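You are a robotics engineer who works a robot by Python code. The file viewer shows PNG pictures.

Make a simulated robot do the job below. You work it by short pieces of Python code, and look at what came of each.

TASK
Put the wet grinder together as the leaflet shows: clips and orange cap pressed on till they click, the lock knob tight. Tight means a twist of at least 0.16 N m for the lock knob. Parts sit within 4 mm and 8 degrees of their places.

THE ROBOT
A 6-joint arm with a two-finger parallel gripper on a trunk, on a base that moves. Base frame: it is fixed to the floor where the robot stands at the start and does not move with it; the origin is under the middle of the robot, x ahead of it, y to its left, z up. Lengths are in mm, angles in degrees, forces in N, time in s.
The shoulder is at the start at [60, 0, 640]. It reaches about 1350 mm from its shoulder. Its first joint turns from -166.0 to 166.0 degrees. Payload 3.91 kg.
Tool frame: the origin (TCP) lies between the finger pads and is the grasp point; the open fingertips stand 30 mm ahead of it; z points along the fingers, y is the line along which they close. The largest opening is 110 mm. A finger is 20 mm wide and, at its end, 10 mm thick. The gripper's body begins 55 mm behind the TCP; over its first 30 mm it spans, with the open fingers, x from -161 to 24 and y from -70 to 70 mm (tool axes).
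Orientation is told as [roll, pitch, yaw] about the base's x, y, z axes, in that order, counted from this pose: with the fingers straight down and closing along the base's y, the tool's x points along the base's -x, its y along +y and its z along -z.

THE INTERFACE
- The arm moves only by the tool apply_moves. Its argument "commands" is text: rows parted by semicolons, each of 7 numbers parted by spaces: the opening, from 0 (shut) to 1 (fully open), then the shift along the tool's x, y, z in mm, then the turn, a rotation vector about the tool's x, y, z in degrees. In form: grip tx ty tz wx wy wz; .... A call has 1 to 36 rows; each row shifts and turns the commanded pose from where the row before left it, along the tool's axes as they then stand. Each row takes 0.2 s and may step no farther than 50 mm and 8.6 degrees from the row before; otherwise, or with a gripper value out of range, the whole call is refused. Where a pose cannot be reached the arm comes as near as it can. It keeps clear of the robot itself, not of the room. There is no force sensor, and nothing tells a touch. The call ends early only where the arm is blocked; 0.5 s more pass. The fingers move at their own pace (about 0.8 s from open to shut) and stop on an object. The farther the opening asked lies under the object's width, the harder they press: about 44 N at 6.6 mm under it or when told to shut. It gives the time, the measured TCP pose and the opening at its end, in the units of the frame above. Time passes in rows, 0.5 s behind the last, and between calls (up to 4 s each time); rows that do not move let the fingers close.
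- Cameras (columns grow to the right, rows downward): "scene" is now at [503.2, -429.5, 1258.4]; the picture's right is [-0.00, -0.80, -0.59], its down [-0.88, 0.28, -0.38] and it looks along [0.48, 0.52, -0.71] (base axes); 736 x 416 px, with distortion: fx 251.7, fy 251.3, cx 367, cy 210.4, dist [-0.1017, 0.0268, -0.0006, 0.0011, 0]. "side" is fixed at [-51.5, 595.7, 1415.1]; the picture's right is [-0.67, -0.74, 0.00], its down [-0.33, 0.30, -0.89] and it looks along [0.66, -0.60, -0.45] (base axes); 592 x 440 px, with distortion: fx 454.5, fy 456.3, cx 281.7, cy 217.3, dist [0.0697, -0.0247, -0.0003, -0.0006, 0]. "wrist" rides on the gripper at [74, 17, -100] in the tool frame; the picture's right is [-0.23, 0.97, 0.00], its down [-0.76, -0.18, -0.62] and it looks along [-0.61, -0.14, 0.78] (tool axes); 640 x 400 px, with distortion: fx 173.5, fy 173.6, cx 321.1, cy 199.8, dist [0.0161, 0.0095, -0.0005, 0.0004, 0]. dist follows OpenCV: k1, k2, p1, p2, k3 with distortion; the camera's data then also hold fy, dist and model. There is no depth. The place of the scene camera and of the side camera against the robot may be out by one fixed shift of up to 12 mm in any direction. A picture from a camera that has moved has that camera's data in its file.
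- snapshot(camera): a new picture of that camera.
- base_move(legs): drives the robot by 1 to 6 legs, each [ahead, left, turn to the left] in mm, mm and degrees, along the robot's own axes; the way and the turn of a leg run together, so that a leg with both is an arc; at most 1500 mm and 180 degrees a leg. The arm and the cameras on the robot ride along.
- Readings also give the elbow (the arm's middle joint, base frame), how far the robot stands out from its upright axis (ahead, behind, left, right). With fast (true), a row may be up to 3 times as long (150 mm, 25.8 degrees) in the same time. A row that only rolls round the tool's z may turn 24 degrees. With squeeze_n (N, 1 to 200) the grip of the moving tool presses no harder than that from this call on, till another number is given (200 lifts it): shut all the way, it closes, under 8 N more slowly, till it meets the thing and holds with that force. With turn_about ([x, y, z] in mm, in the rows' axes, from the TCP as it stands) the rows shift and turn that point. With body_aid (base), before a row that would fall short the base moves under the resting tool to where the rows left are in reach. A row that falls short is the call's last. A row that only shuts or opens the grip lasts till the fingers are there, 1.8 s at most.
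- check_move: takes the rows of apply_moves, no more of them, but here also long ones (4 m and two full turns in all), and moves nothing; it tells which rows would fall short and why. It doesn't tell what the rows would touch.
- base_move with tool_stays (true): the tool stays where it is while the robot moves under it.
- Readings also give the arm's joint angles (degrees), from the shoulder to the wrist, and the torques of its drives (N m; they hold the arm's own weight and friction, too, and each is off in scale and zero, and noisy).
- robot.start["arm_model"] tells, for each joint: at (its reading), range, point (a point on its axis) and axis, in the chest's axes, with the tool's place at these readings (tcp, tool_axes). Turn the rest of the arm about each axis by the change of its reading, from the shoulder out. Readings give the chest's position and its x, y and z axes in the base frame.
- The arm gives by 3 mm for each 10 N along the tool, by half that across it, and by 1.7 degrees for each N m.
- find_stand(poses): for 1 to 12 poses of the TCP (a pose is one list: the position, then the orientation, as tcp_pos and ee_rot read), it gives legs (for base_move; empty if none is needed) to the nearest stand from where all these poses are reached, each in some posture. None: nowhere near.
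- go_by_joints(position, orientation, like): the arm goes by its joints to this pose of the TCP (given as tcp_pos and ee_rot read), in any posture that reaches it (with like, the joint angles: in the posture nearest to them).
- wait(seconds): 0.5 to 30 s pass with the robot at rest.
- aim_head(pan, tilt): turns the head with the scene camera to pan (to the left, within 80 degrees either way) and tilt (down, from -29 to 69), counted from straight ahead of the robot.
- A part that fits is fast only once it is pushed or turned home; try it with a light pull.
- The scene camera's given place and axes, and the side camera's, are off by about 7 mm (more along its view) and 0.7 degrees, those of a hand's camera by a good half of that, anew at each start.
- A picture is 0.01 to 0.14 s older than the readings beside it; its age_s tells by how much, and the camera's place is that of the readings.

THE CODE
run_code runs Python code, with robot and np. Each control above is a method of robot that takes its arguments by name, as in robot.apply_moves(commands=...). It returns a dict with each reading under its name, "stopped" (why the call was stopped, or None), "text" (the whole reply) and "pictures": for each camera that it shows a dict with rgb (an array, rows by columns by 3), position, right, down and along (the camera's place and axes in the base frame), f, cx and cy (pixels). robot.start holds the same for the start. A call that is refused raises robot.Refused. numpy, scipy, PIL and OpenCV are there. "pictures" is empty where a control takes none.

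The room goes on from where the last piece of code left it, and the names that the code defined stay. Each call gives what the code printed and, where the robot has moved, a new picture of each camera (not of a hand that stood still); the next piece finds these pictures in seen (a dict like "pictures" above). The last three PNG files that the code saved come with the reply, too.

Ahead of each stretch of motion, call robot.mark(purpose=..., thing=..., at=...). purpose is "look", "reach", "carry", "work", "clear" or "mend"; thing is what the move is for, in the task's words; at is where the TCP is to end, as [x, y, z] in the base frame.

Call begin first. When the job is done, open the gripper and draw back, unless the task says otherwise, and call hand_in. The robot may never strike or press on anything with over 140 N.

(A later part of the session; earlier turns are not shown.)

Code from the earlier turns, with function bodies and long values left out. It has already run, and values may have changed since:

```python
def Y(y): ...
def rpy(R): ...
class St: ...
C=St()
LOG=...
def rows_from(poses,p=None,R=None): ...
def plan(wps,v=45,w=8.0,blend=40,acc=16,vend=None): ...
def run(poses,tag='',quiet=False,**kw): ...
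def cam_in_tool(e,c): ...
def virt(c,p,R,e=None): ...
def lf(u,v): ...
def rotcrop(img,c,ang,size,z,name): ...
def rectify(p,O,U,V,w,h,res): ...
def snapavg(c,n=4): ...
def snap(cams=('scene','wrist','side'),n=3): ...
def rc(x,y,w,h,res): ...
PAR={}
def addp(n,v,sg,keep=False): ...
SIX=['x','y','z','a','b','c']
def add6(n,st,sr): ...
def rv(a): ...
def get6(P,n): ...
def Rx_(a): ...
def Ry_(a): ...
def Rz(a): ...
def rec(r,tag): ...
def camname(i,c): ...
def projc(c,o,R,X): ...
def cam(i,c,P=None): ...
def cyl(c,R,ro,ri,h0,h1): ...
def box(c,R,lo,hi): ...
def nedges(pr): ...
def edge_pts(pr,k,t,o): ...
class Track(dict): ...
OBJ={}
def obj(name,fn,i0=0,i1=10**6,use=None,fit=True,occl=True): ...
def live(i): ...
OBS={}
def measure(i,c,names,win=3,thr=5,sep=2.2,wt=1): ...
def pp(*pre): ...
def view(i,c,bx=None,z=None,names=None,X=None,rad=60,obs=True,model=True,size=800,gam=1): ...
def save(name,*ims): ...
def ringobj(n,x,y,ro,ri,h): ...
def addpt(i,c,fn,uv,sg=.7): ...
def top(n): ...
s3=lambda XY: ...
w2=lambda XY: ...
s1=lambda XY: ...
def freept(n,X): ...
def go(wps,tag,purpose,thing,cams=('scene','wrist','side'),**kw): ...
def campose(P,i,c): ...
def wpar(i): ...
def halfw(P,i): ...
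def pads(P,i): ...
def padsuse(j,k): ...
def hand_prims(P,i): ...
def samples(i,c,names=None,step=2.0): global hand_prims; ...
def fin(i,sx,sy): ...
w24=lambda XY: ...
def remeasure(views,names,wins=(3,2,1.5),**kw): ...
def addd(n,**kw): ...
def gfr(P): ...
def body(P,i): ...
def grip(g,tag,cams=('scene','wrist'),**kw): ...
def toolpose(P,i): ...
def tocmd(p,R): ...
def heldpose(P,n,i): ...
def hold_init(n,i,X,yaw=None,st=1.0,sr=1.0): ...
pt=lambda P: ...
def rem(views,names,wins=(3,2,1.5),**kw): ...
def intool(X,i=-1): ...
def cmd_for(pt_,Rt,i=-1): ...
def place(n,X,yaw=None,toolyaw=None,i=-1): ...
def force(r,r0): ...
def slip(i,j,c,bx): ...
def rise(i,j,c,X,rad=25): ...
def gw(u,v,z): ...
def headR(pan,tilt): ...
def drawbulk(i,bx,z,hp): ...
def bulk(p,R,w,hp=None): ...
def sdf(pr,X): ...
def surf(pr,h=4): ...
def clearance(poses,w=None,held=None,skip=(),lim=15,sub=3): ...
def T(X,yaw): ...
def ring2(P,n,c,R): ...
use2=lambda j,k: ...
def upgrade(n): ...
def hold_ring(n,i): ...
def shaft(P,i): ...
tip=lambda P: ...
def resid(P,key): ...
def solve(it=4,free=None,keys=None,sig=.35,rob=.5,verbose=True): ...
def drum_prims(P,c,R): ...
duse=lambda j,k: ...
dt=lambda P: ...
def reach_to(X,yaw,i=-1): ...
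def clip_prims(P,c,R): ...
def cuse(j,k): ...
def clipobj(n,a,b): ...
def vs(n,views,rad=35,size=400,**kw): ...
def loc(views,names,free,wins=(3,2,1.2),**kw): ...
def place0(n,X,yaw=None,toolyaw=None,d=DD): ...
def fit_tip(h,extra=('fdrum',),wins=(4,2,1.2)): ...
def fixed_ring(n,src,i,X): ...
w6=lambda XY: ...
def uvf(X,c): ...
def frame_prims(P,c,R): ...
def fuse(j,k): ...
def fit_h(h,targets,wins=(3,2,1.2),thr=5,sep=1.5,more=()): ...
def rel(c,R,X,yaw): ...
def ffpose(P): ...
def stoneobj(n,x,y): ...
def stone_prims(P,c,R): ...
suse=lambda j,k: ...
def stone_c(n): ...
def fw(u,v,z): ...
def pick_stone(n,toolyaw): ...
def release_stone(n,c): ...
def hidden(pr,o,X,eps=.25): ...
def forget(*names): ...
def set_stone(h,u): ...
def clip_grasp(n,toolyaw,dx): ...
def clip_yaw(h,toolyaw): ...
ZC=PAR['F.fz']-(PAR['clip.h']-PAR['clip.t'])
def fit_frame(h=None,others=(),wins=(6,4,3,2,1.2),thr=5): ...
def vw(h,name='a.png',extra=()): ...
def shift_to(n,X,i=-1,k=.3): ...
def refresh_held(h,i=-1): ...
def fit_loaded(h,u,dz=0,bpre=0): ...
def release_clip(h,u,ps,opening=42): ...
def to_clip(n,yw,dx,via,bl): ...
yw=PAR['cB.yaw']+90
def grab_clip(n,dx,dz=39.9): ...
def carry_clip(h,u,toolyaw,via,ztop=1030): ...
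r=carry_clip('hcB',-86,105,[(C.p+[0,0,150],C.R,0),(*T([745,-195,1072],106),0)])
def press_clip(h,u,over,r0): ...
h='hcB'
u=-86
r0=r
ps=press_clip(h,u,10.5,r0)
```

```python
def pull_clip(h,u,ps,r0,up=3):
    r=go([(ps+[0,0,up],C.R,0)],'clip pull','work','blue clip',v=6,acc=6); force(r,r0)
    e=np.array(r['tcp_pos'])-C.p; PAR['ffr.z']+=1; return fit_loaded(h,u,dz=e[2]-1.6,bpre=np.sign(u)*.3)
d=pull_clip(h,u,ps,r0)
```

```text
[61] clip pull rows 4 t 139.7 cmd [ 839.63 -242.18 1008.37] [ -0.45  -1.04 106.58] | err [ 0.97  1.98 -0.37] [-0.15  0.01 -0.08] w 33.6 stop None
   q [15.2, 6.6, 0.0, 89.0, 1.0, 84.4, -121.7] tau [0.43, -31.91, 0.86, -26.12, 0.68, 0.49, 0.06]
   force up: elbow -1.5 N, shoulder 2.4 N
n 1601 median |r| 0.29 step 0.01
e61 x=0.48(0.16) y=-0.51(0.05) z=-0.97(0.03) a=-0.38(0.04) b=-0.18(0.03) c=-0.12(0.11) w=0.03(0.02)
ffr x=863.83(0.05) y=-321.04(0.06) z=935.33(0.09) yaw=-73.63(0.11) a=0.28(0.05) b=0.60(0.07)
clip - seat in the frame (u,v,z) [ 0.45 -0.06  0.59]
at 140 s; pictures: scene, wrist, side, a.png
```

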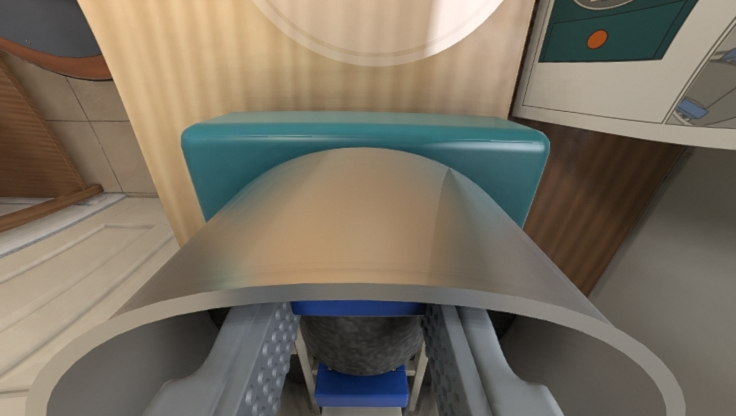

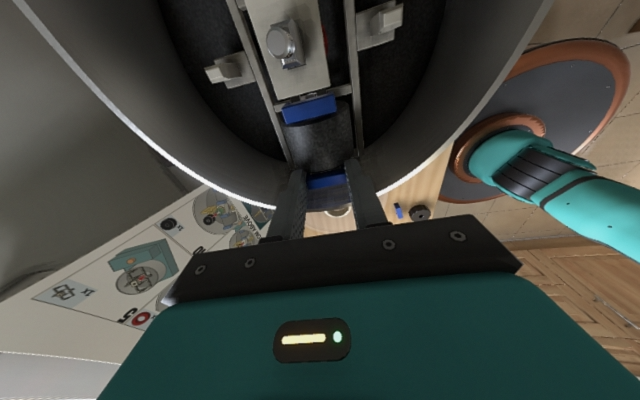

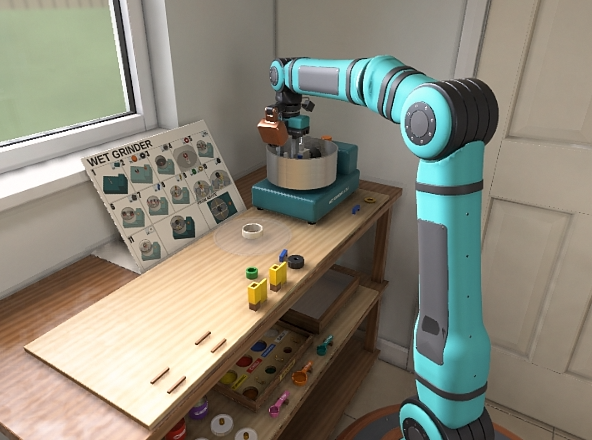

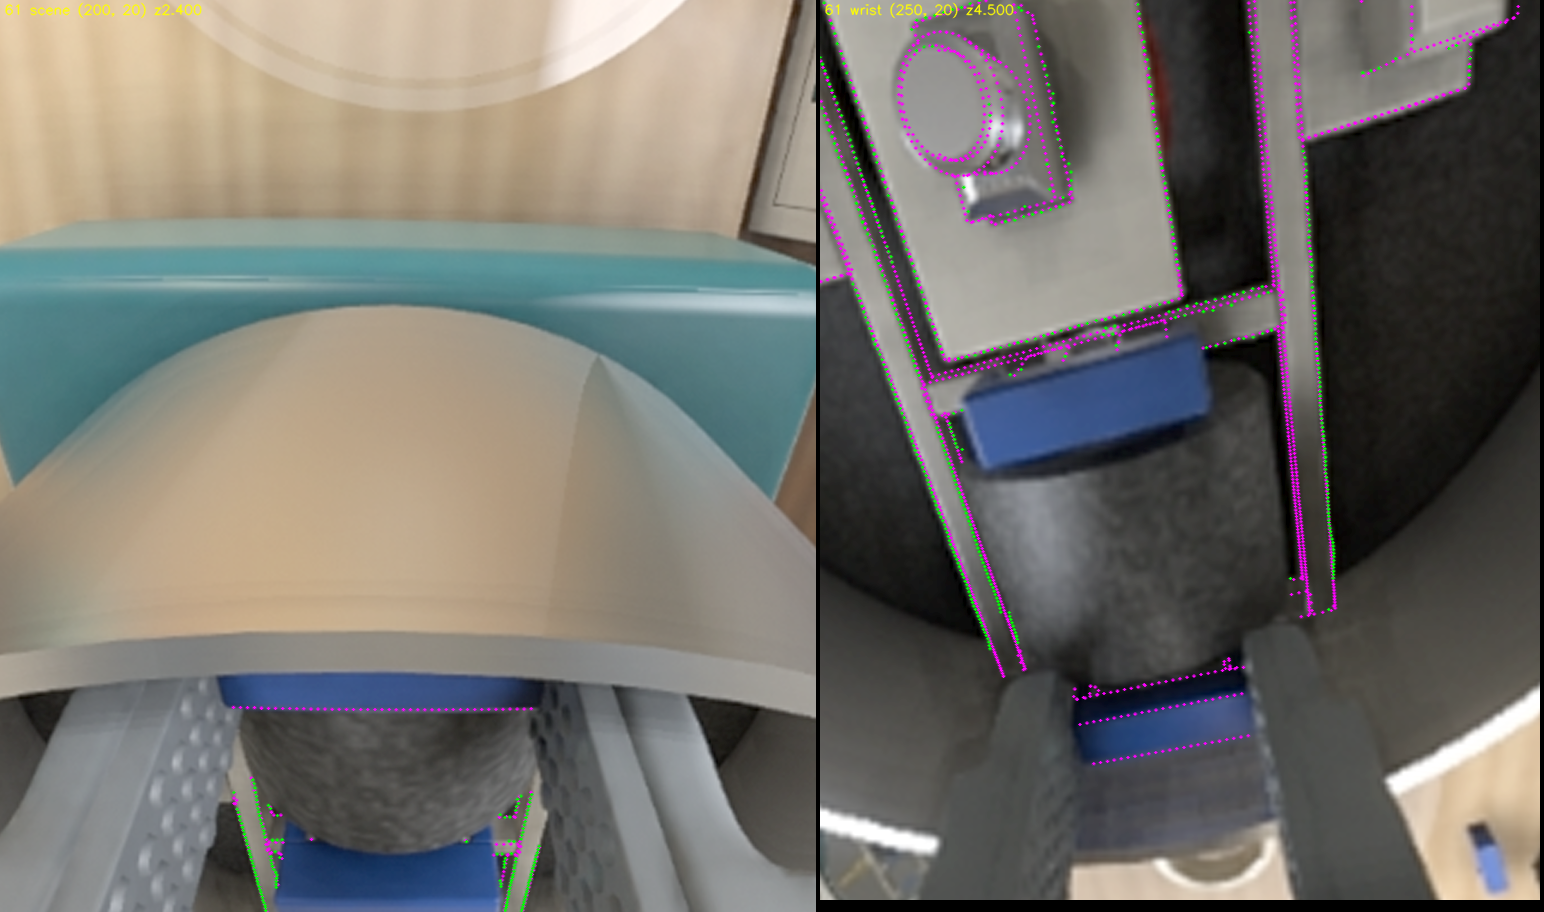

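```python
release_clip('hcB',-86,ps,opening=40)
yw=PAR['cC.yaw']+90
to_clip('cC',yw,3.2,[(C.p+[0,0,62],C.R,40/110),(*T([690,-92,1020],45),46/110)],[22,70,35])
```

```text
[62] clip released rows 2 t 140.6 cmd [ 839.63 -242.18 1005.67] [ -0.45  -1.04 106.58] | err [1.17 0.88 0.53] [0.04 0.07 0.02] w 39.7 stop None
   q [15.2, 6.6, 0.0, 89.1, 1.2, 84.3, -121.8] tau [1.47, -31.65, 0.59, -25.06, 0.47, 0.27, 0.12]
n 1569 median |r| 0.30 step 0.02
e62 x=0.16(0.13) y=-0.61(0.05) z=-0.41(0.03) a=-0.14(0.03) b=-0.08(0.03) c=-0.03(0.09) w=-0.06(0.02)
ffr x=863.92(0.05) y=-321.62(0.06) z=935.04(0.08) yaw=-73.27(0.10) a=0.13(0.06) b=-0.43(0.08)
clearance (17 rows): finger-fcB 2.6@0; finger-fdrum 4.1@0; finger-fs2 5.7@0; finger-cC 5.7@16; finger-ffr 9.5@0; finger-board 9.5@16; finger-knob 12.5@16
[63] at cC rows 17 t 144.6 cmd [665.   -63.16 850.24] [-0.13 -0.15 29.28] | err [0.8  2.06 2.26] [-0.09  0.23  0.02] w 45.6 stop None
   q [-1.0, -9.6, 0.0, 122.9, -0.1, 66.5, -28.3] tau [1.39, -14.56, 0.42, -23.87, 0.57, 0.14, 0.06]
n 500 median |r| 0.23 step 0.00
e63 x=0.56(0.05) y=-0.31(0.05) z=0.06(0.04) a=-0.03(0.08) b=-0.10(0.08) c=-0.04(0.08) w=0.05(0.02)
[ 3.32  0.45 39.76]
at 145 s; pictures: scene, wrist, side, a.png
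```

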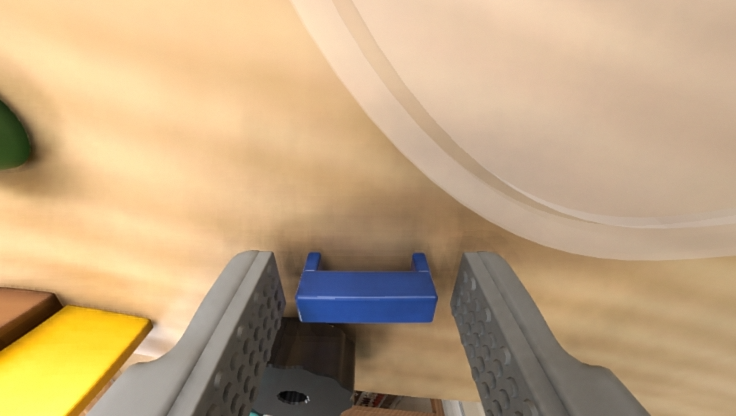

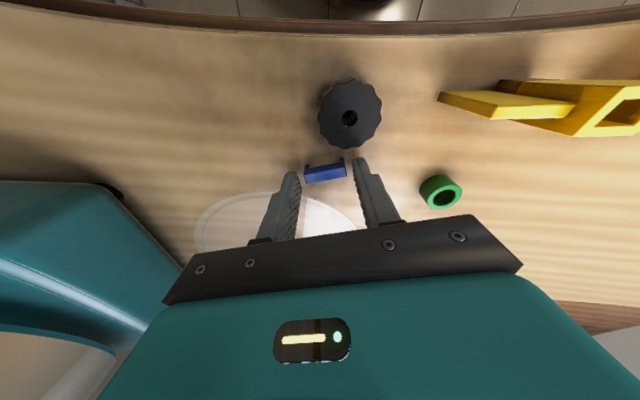

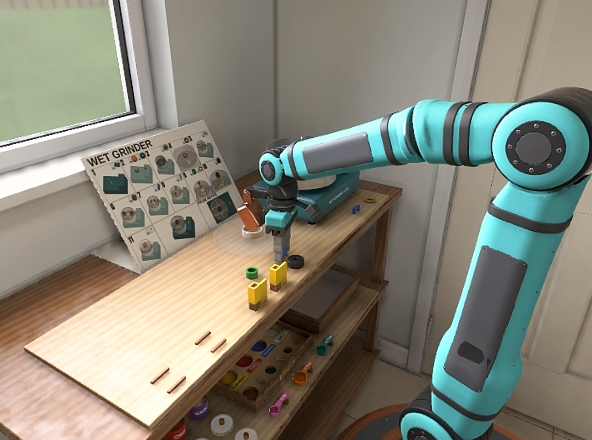

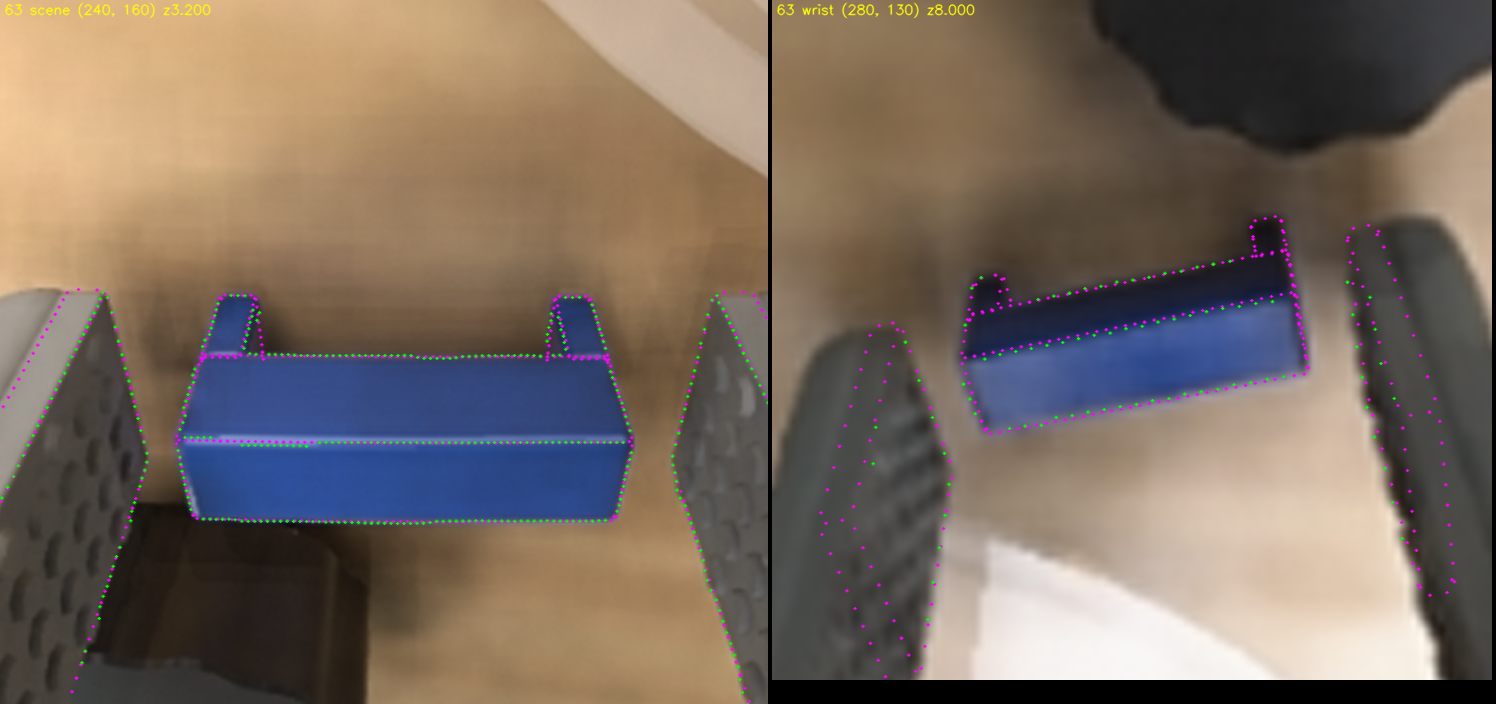

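```python
grab_clip('cC',3.2,39.9)
r=carry_clip('hcC',30,-75,[(C.p+[0,0,130],C.R,0),(*T([790,-260,1088],-55),0)],ztop=1046)
```

```text
[64] cC gripped rows 1 t 145.3 cmd [665.   -63.16 850.24] [-0.13 -0.15 29.28] | err [0.4  2.46 2.16] [-0.09  0.23  0.02] w 33.5 stop None
   q [-1.1, -9.7, 0.0, 122.9, -0.1, 66.6, -28.2] tau [0.83, -14.34, 0.04, -23.72, 0.52, 0.04, 0.04]
n 424 median |r| 0.20 step 0.02
hcC x=3.67(0.06) y=0.08(0.04) z=39.62(0.04) a=-0.35(0.26) b=2.64(0.20) c=-90.18(0.26)
clearance (20 rows): held-board 2.7@0; finger-ffr 3.6@19; held-fs1 4.8@19; held-ffr 5.5@19; finger-knob 12.5@0; finger-board 12.7@0; finger-fs1 14.0@19; held-knob 14.8@0
[65] clip over fork rows 20 t 150.2 cmd [ 872.52 -351.78 1019.19] [ -0.18  -2.74 -73.1 ] | err [0.48 1.28 0.71] [0.22 0.09 0.1 ] w 33.5 stop None
   q [22.0, 12.7, 0.0, 80.0, -2.1, 85.7, 51.2] tau [1.4, -38.07, 1.09, -25.36, 0.38, 0.17, 0.09]
n 2315 median |r| 0.22 step 0.07
e65 x=0.77(0.05) y=-0.42(0.07) z=-0.00(0.02) a=0.10(0.04) b=-0.19(0.02) c=0.00(0.09) w=0.08(0.01)
ffr x=863.72(0.03) y=-321.28(0.04) z=934.65(0.03) yaw=-73.47(0.09) a=0.25(0.03) b=-0.18(0.05)
hcC x=3.65(0.05) y=0.04(0.03) z=39.62(0.04) a=-0.06(0.22) b=2.46(0.19) c=-90.04(0.22)
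held - target (u,v,z) [-0.8   0.8  14.52] tilt [-0.08 -0.14] yaw 0.33
at 150 s; pictures: scene, wrist, side, b.png, a.png
```

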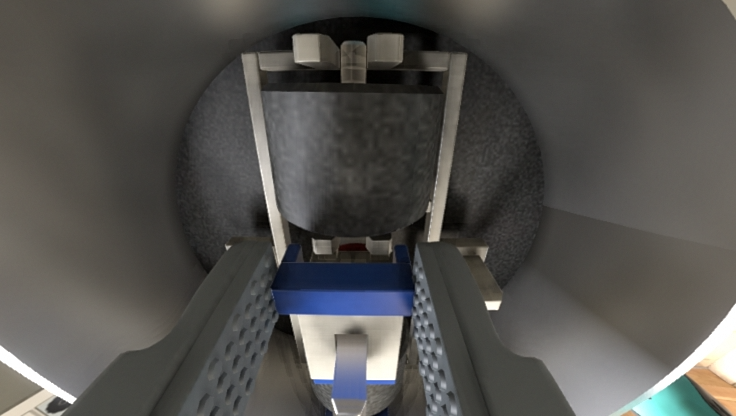

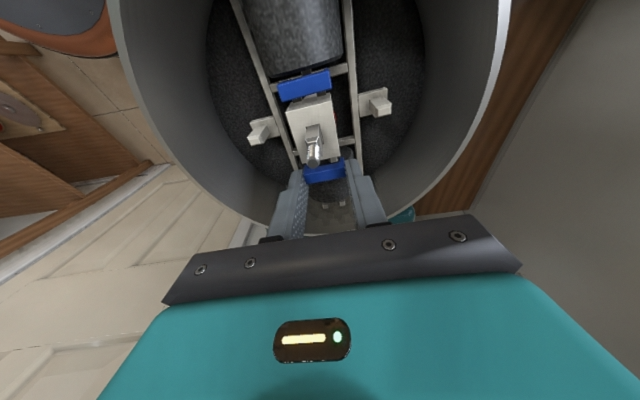

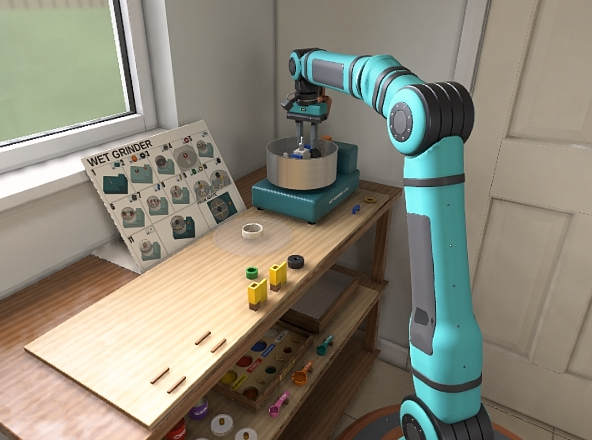

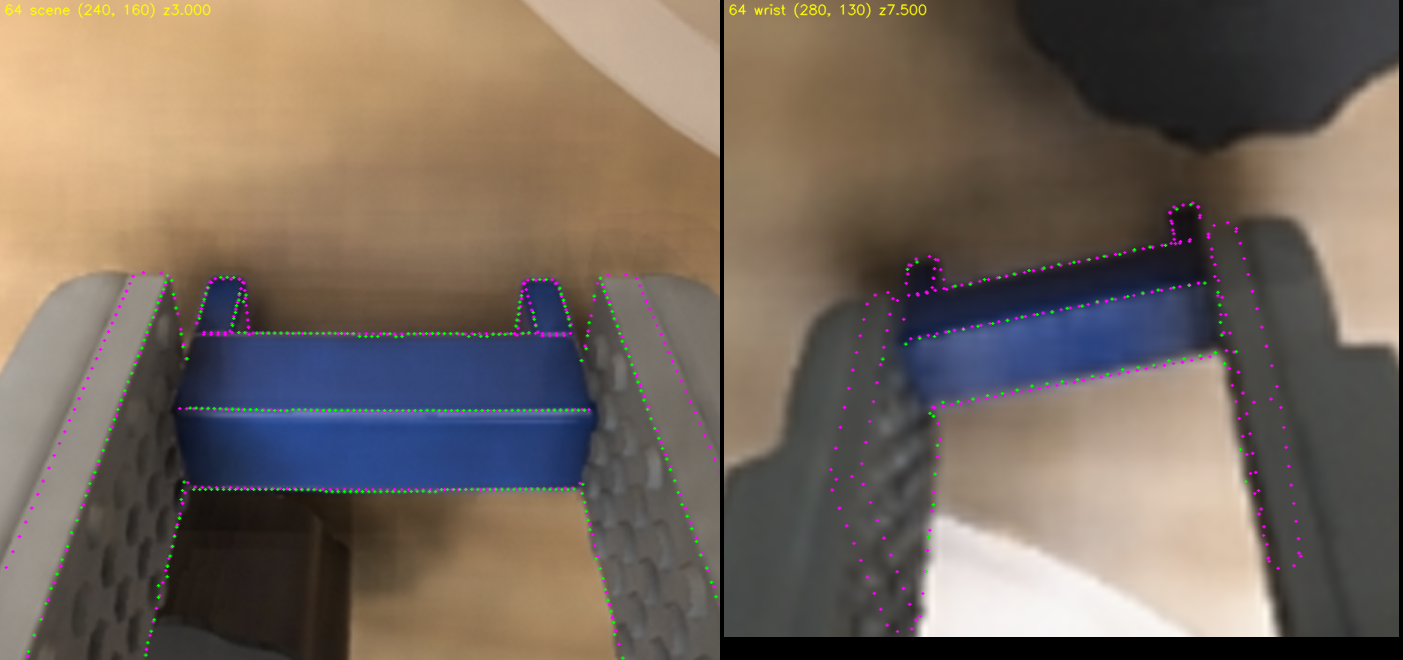

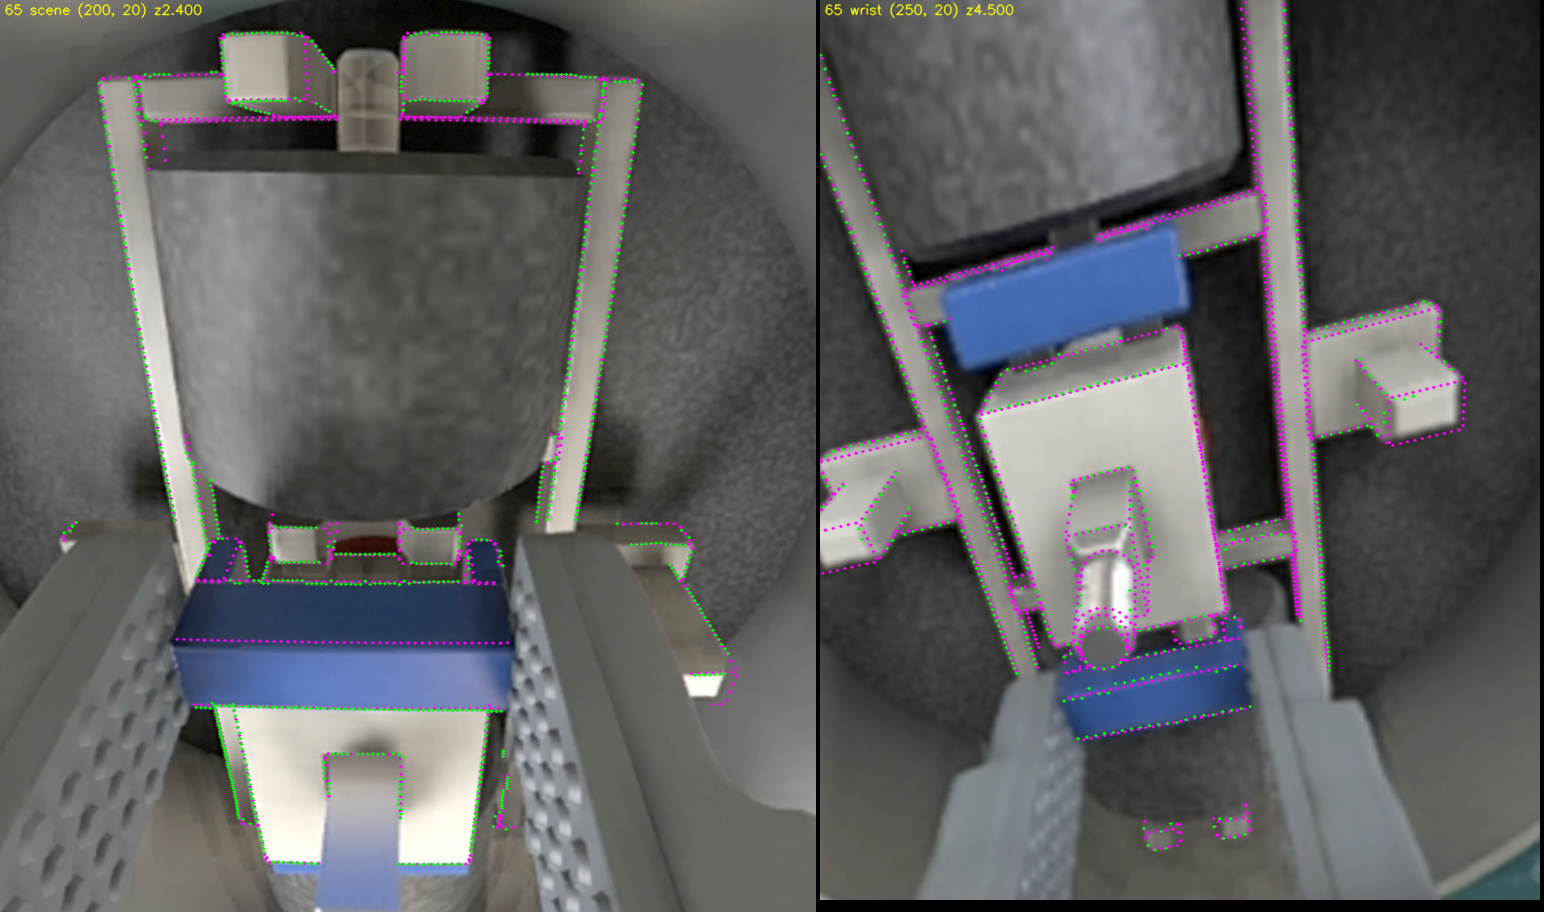

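```python
import inspect
h='hcC';u=30;r0=r; ps=press_clip(h,u,9.0,r0)
```

```text
[66] clip on fork rows 4 t 151.4 cmd [ 872.03 -351.5  1007.67] [ -0.18  -2.74 -73.1 ] | err [1.17 1.1  1.23] [0.22 0.09 0.1 ] w 33.5 stop None
   q [21.9, 12.6, 0.0, 81.3, -2.1, 84.5, 51.3] tau [2.17, -38.23, 0.8, -25.57, 0.35, 0.13, 0.03]
   force up: elbow -0.4 N, shoulder -0.2 N
n 1879 median |r| 0.16 step 0.01
e66 x=0.70(0.05) y=-0.46(0.07) z=0.61(0.06) a=0.13(0.04) b=-0.20(0.03) c=0.00(0.09) w=0.09(0.01)
ffr x=863.67(0.04) y=-321.35(0.05) z=934.55(0.06) yaw=-73.41(0.09) a=0.23(0.04) b=-0.19(0.05)
clip - seat [0.34 0.35 3.71]
[67] clip pressed rows 4 t 152.6 cmd [ 871.84 -351.42  995.64] [ -0.18  -2.74 -73.1 ] | err [ 0.46  1.42 10.56] [ 0.35  0.02 -0.1 ] w 33.5 stop None
   q [22.0, 12.6, 0.0, 81.8, -1.9, 84.0, 51.3] tau [1.45, -25.37, 0.89, -12.57, 0.23, 0.9, 0.1]
   force up: elbow 22.8 N, shoulder 17.4 N
n 1905 median |r| 0.19 step 0.01
e67 x=0.23(0.05) y=-0.28(0.07) z=8.72(0.06) a=0.29(0.04) b=-0.39(0.03) c=-0.14(0.10) w=0.08(0.01)
ffr x=863.47(0.04) y=-320.26(0.05) z=934.78(0.06) yaw=-73.57(0.10) a=0.55(0.04) b=1.81(0.05)
clip - seat in the frame (u,v,z) [-0.13  0.03  0.63]
at 153 s; pictures: scene, wrist, side, b.png, a.png
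```

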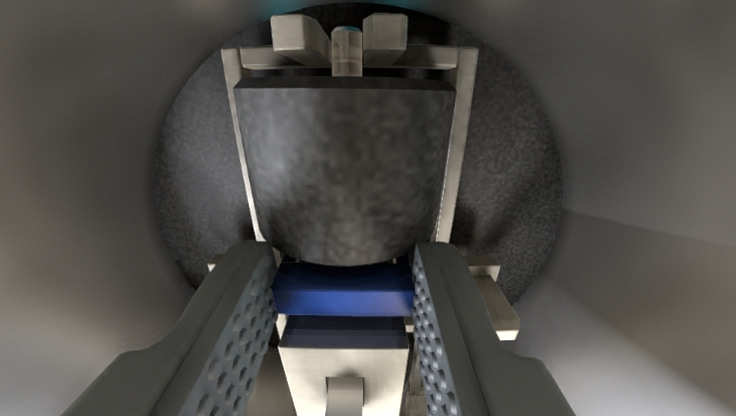

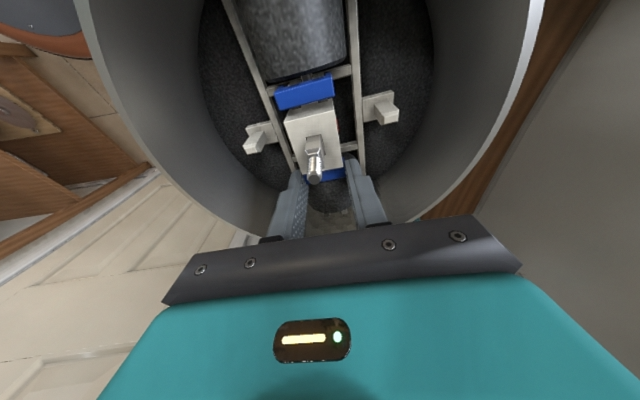

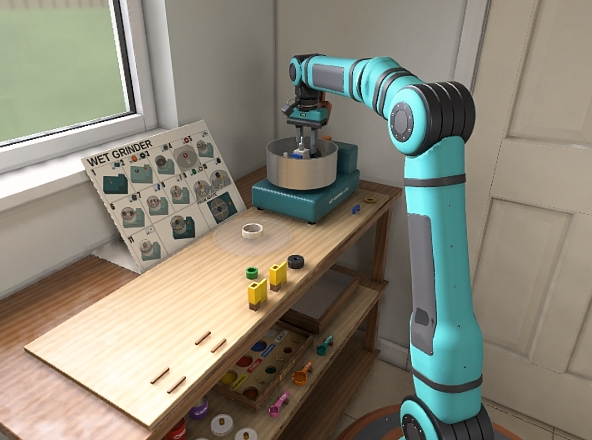

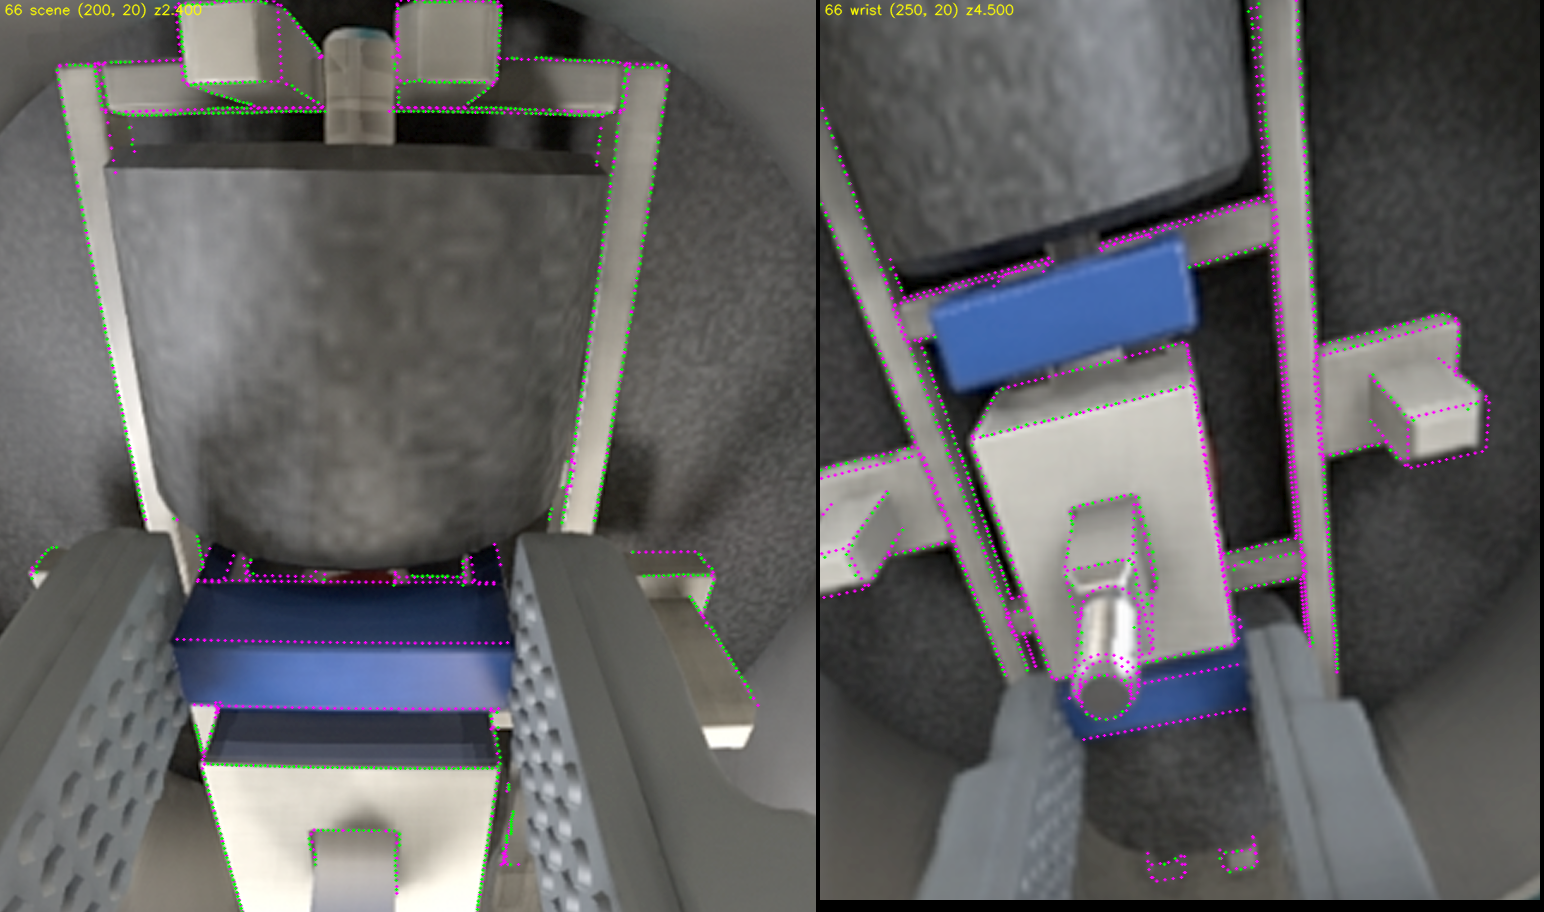

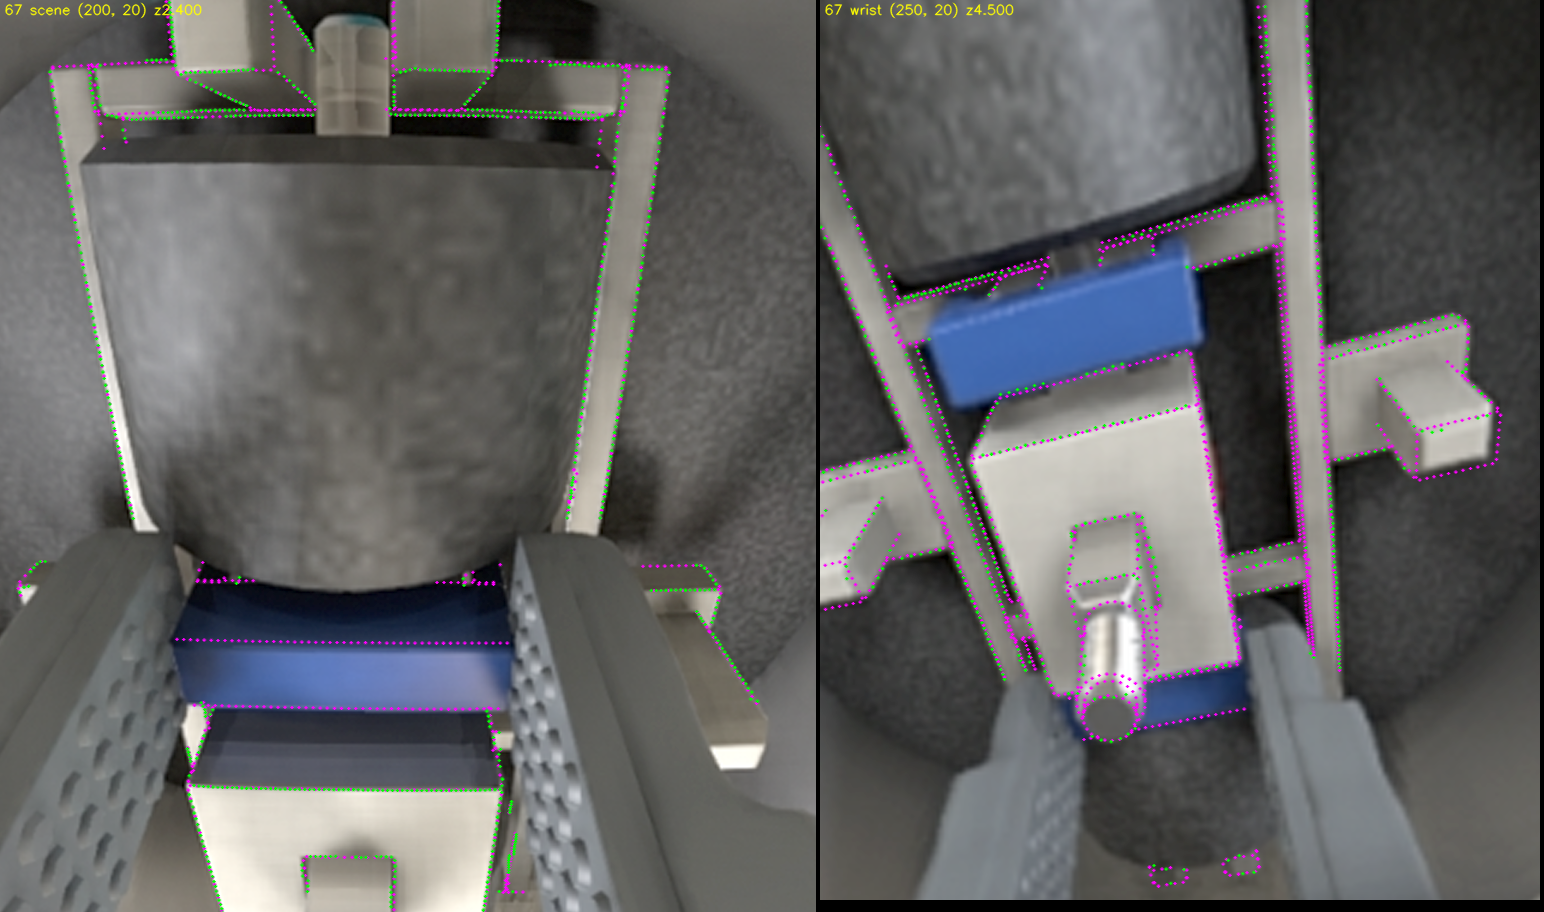

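```python
pull_clip(h,u,ps,r0)
```

```text
[68] clip pull rows 3 t 153.4 cmd [ 871.84 -351.42 1007.64] [ -0.18  -2.74 -73.1 ] | err [1.26 1.82 0.36] [0.22 0.09 0.1 ] w 33.5 stop None
   q [22.0, 12.5, 0.0, 81.5, -2.1, 84.3, 51.3] tau [0.95, -39.85, 0.67, -27.14, 0.23, 0.47, 0.02]
   force up: elbow -3.2 N, shoulder -2.4 N
n 1829 median |r| 0.16 step 0.01
e68 x=0.58(0.05) y=-0.61(0.08) z=-1.33(0.06) a=0.10(0.05) b=-0.19(0.03) c=0.07(0.10) w=0.08(0.01)
ffr x=863.83(0.04) y=-322.60(0.05) z=934.90(0.06) yaw=-73.29(0.10) a=-0.02(0.04) b=-1.64(0.05)
clip - seat in the frame (u,v,z) [-0.12  0.01  0.65]
at 153 s; pictures: scene, wrist, side, a.png
```

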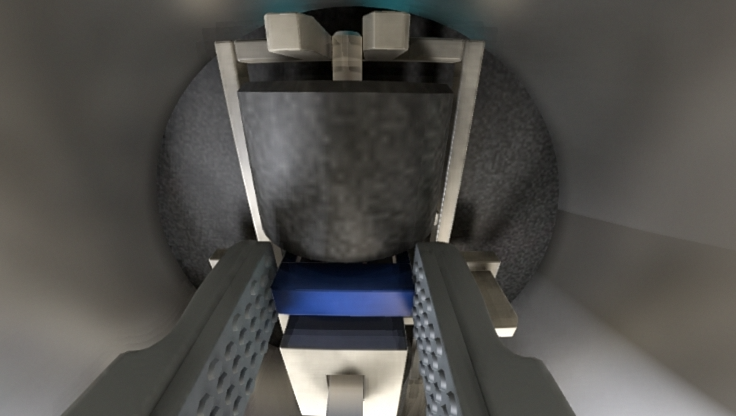

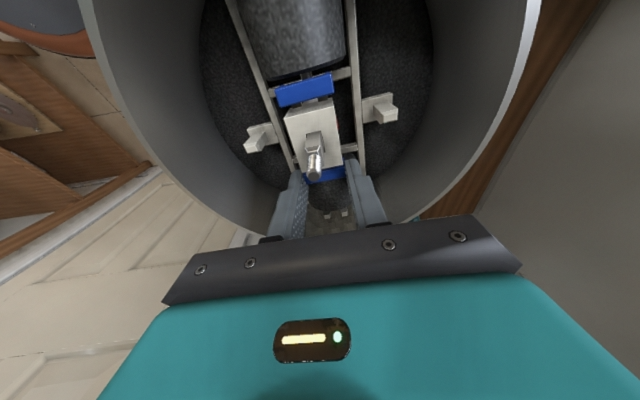

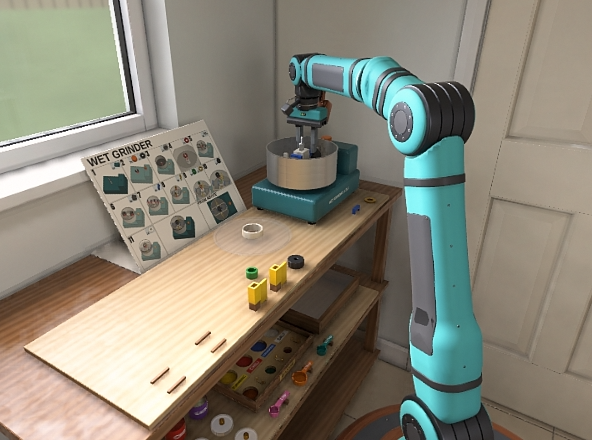

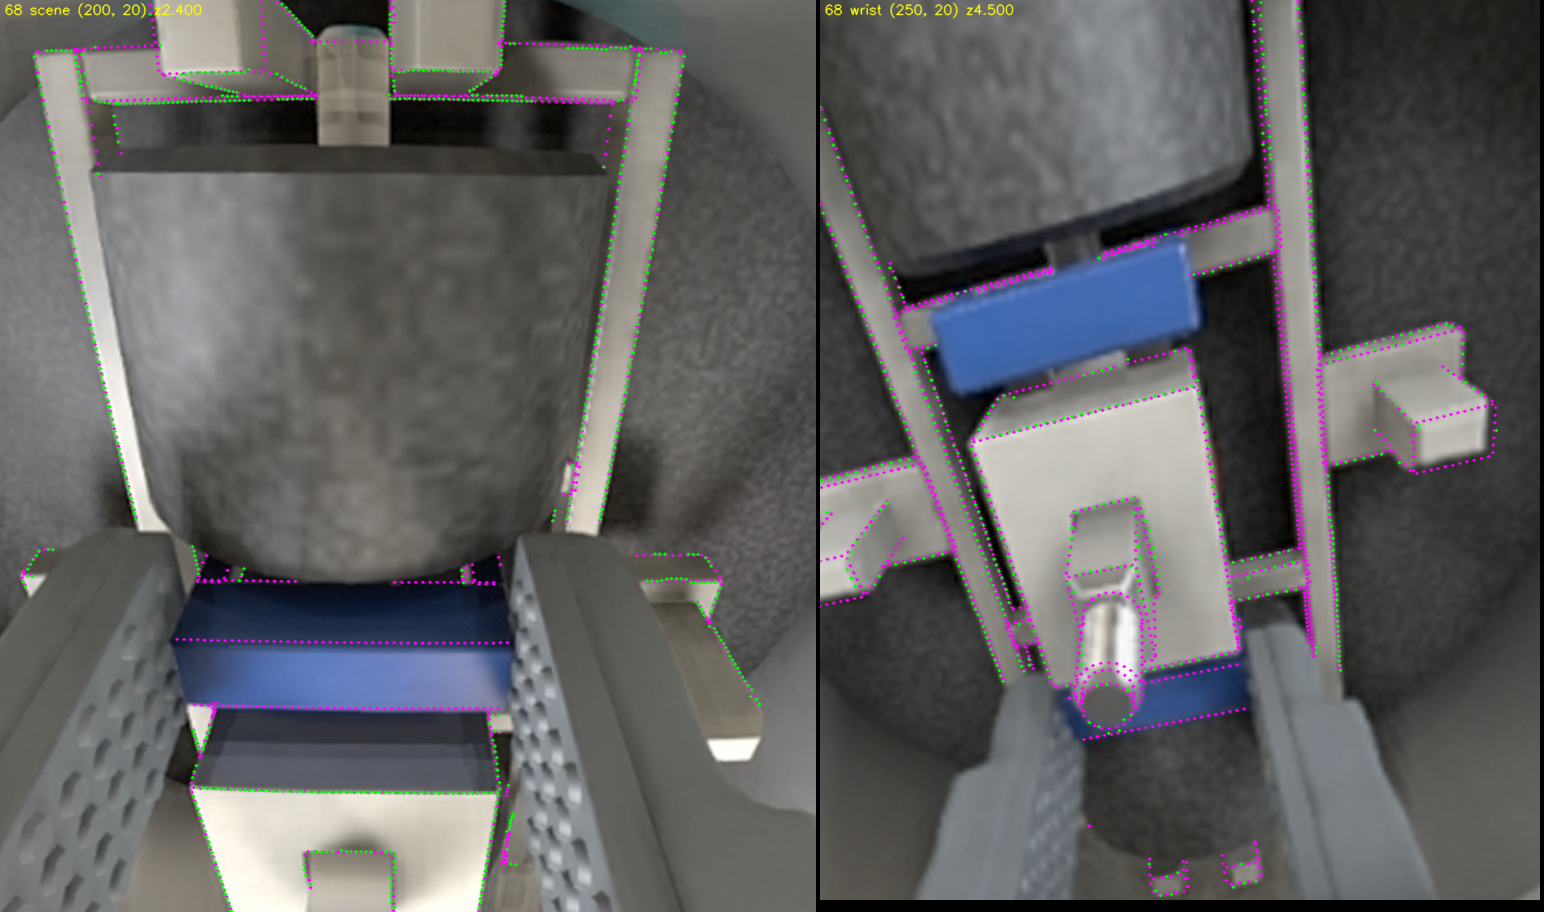

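```python
release_clip(h,u,ps,opening=42)
pp('cA'); print(PAR['cA.yaw'], C.p, rpy(C.R))
for yw in (PAR['cA.yaw']-90,PAR['cA.yaw']+90):
  for dx in (-3.2,0,3.2):
    gp=clip_grasp('cA',yw,dx)
    g=46/110
    via=[(C.p+[0,0,70],C.R,42/110),(*T([gp[0]+10,gp[1]+5,1030],yw),46/110)]
    wps=via+[(*T(gp+[0,0,70],yw),g),(*tocmd(gp-[.3,0,0],Y(yw)),g,18)]
    print(yw,dx,gp); P=plan(wps,blend=[30,70,35],w=8.4); clearance(P)
    print(robot.check_move(commands='; '.join(rows_from(P[:36])))['text'][:200])
```

```text
[69] clip released rows 2 t 154.1 cmd [ 871.84 -351.42 1004.94] [ -0.18  -2.74 -73.1 ] | err [1.36 1.72 0.96] [-0.1   0.1   0.09] w 41.8 stop None
   q [21.9, 12.4, 0.0, 81.8, -2.3, 84.0, 51.5] tau [0.91, -37.04, 0.4, -25.67, 0.2, 0.19, 0.1]
n 2034 median |r| 0.18 step 0.01
e69 x=-0.22(0.05) y=0.17(0.07) z=1.17(0.06) a=-0.14(0.04) b=-0.26(0.03) c=0.07(0.09) w=-0.09(0.02)
ffr x=863.68(0.04) y=-321.86(0.05) z=934.51(0.06) yaw=-72.27(0.09) a=0.09(0.04) b=0.09(0.05)
cA x=712.91(0.22) y=-408.41(0.23) yaw=-74.61(0.20)
-74.61224970177346 [ 871.84 -351.42 1004.94] [ -0.18  -2.74 -73.1 ]
-164.61224970177346 -3.2 [ 716.   -407.56  850.66]
clearance (21 rows): wcam-fdrum -0.9@19; finger-fcC 2.8@0; finger-ffr 4.8@0; finger-cA 5.8@20; finger-fs1 6.0@0; finger-board 9.5@20; finger-fdrum 14.7@10
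every row is in reach
-164.61224970177346 0 [ 712.91 -408.41  850.66]
clearance (21 rows): wcam-fdrum -0.9@19; finger-fcC 2.8@0; finger-ffr 4.8@0; finger-cA 5.8@20; finger-fs1 6.0@0; finger-board 9.5@20
every row is in reach
-164.61224970177346 3.2 [ 709.83 -409.26  850.66]
clearance (21 rows): wcam-fdrum -0.9@18; finger-fcC 2.8@0; finger-ffr 4.8@0; finger-cA 5.8@20; finger-fs1 6.0@0; finger-board 9.5@20
every row is in reach
15.387750298226536 -3.2 [ 709.83 -409.26  850.66]
clearance (20 rows): head-body -15.4@19; head-fdrum -9.0@19; finger-fcC 2.8@0; finger-ffr 4.8@0; finger-cA 5.8@19; head-ffr 6.0@18; finger-fs1 6.1@0; finger-board 9.5@19; finger-fdrum 10.7@11; finger-shaft 13.9@4
every row is in reach
15.387750298226536 0 [ 712.91 -408.41  850.66]
clearance (20 rows): head-body -15.4@19; head-fdrum -9.0@19; finger-fcC 2.8@0; finger-ffr 4.8@0; finger-cA 5.8@19; head-ffr 6.0@19; finger-fs1 6.1@0; finger-board 9.5@19; finger-fdrum 9.6@11; finger-shaft 13.8@4
every row is in reach
15.387750298226536 3.2 [ 716.   -407.56  850.66]
clearance (20 rows): head-body -15.4@19; head-fdrum -9.0@19; finger-fcC 2.8@0; finger-ffr 4.8@0; finger-cA 5.8@19; head-ffr 6.0@19; finger-fs1 6.1@0; finger-fdrum 9.2@11; finger-board 9.5@19; finger-shaft 13.8@4
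every row is in reach
at 154 s; pictures: scene, wrist, side
```

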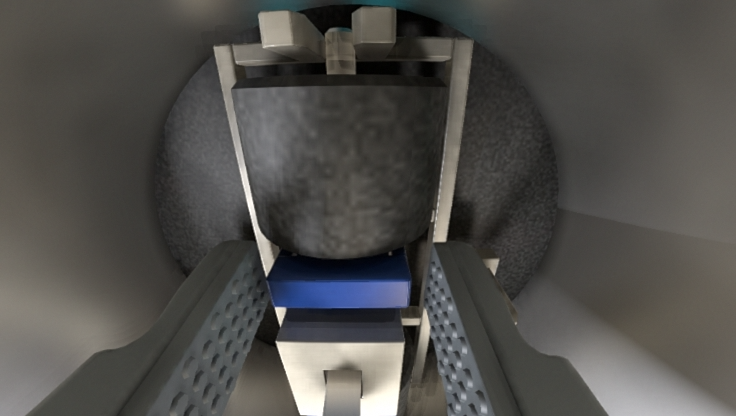

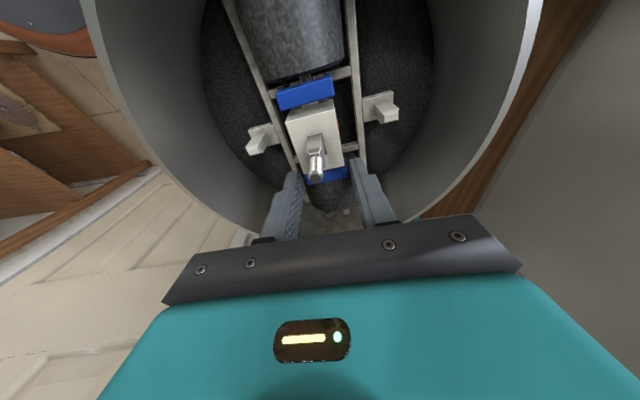

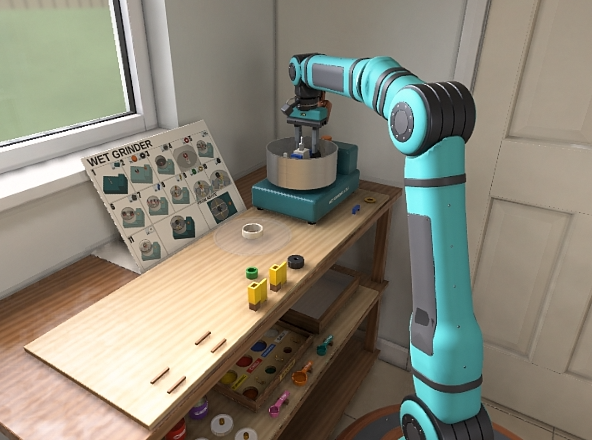

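```python
pp('clip')
print([k for k in PAR if k.split('.')[0] in('clip','cl','c')])
```

```text
clip L=17.16(0.01) w=4.72(0.01) h=17.33(0.02) t=9.27(0.04) tl=3.25(0.04)
['clip.L', 'clip.w', 'clip.h', 'clip.t', 'clip.tl']
at 154 s; pictures: none, as the robot has not moved
```

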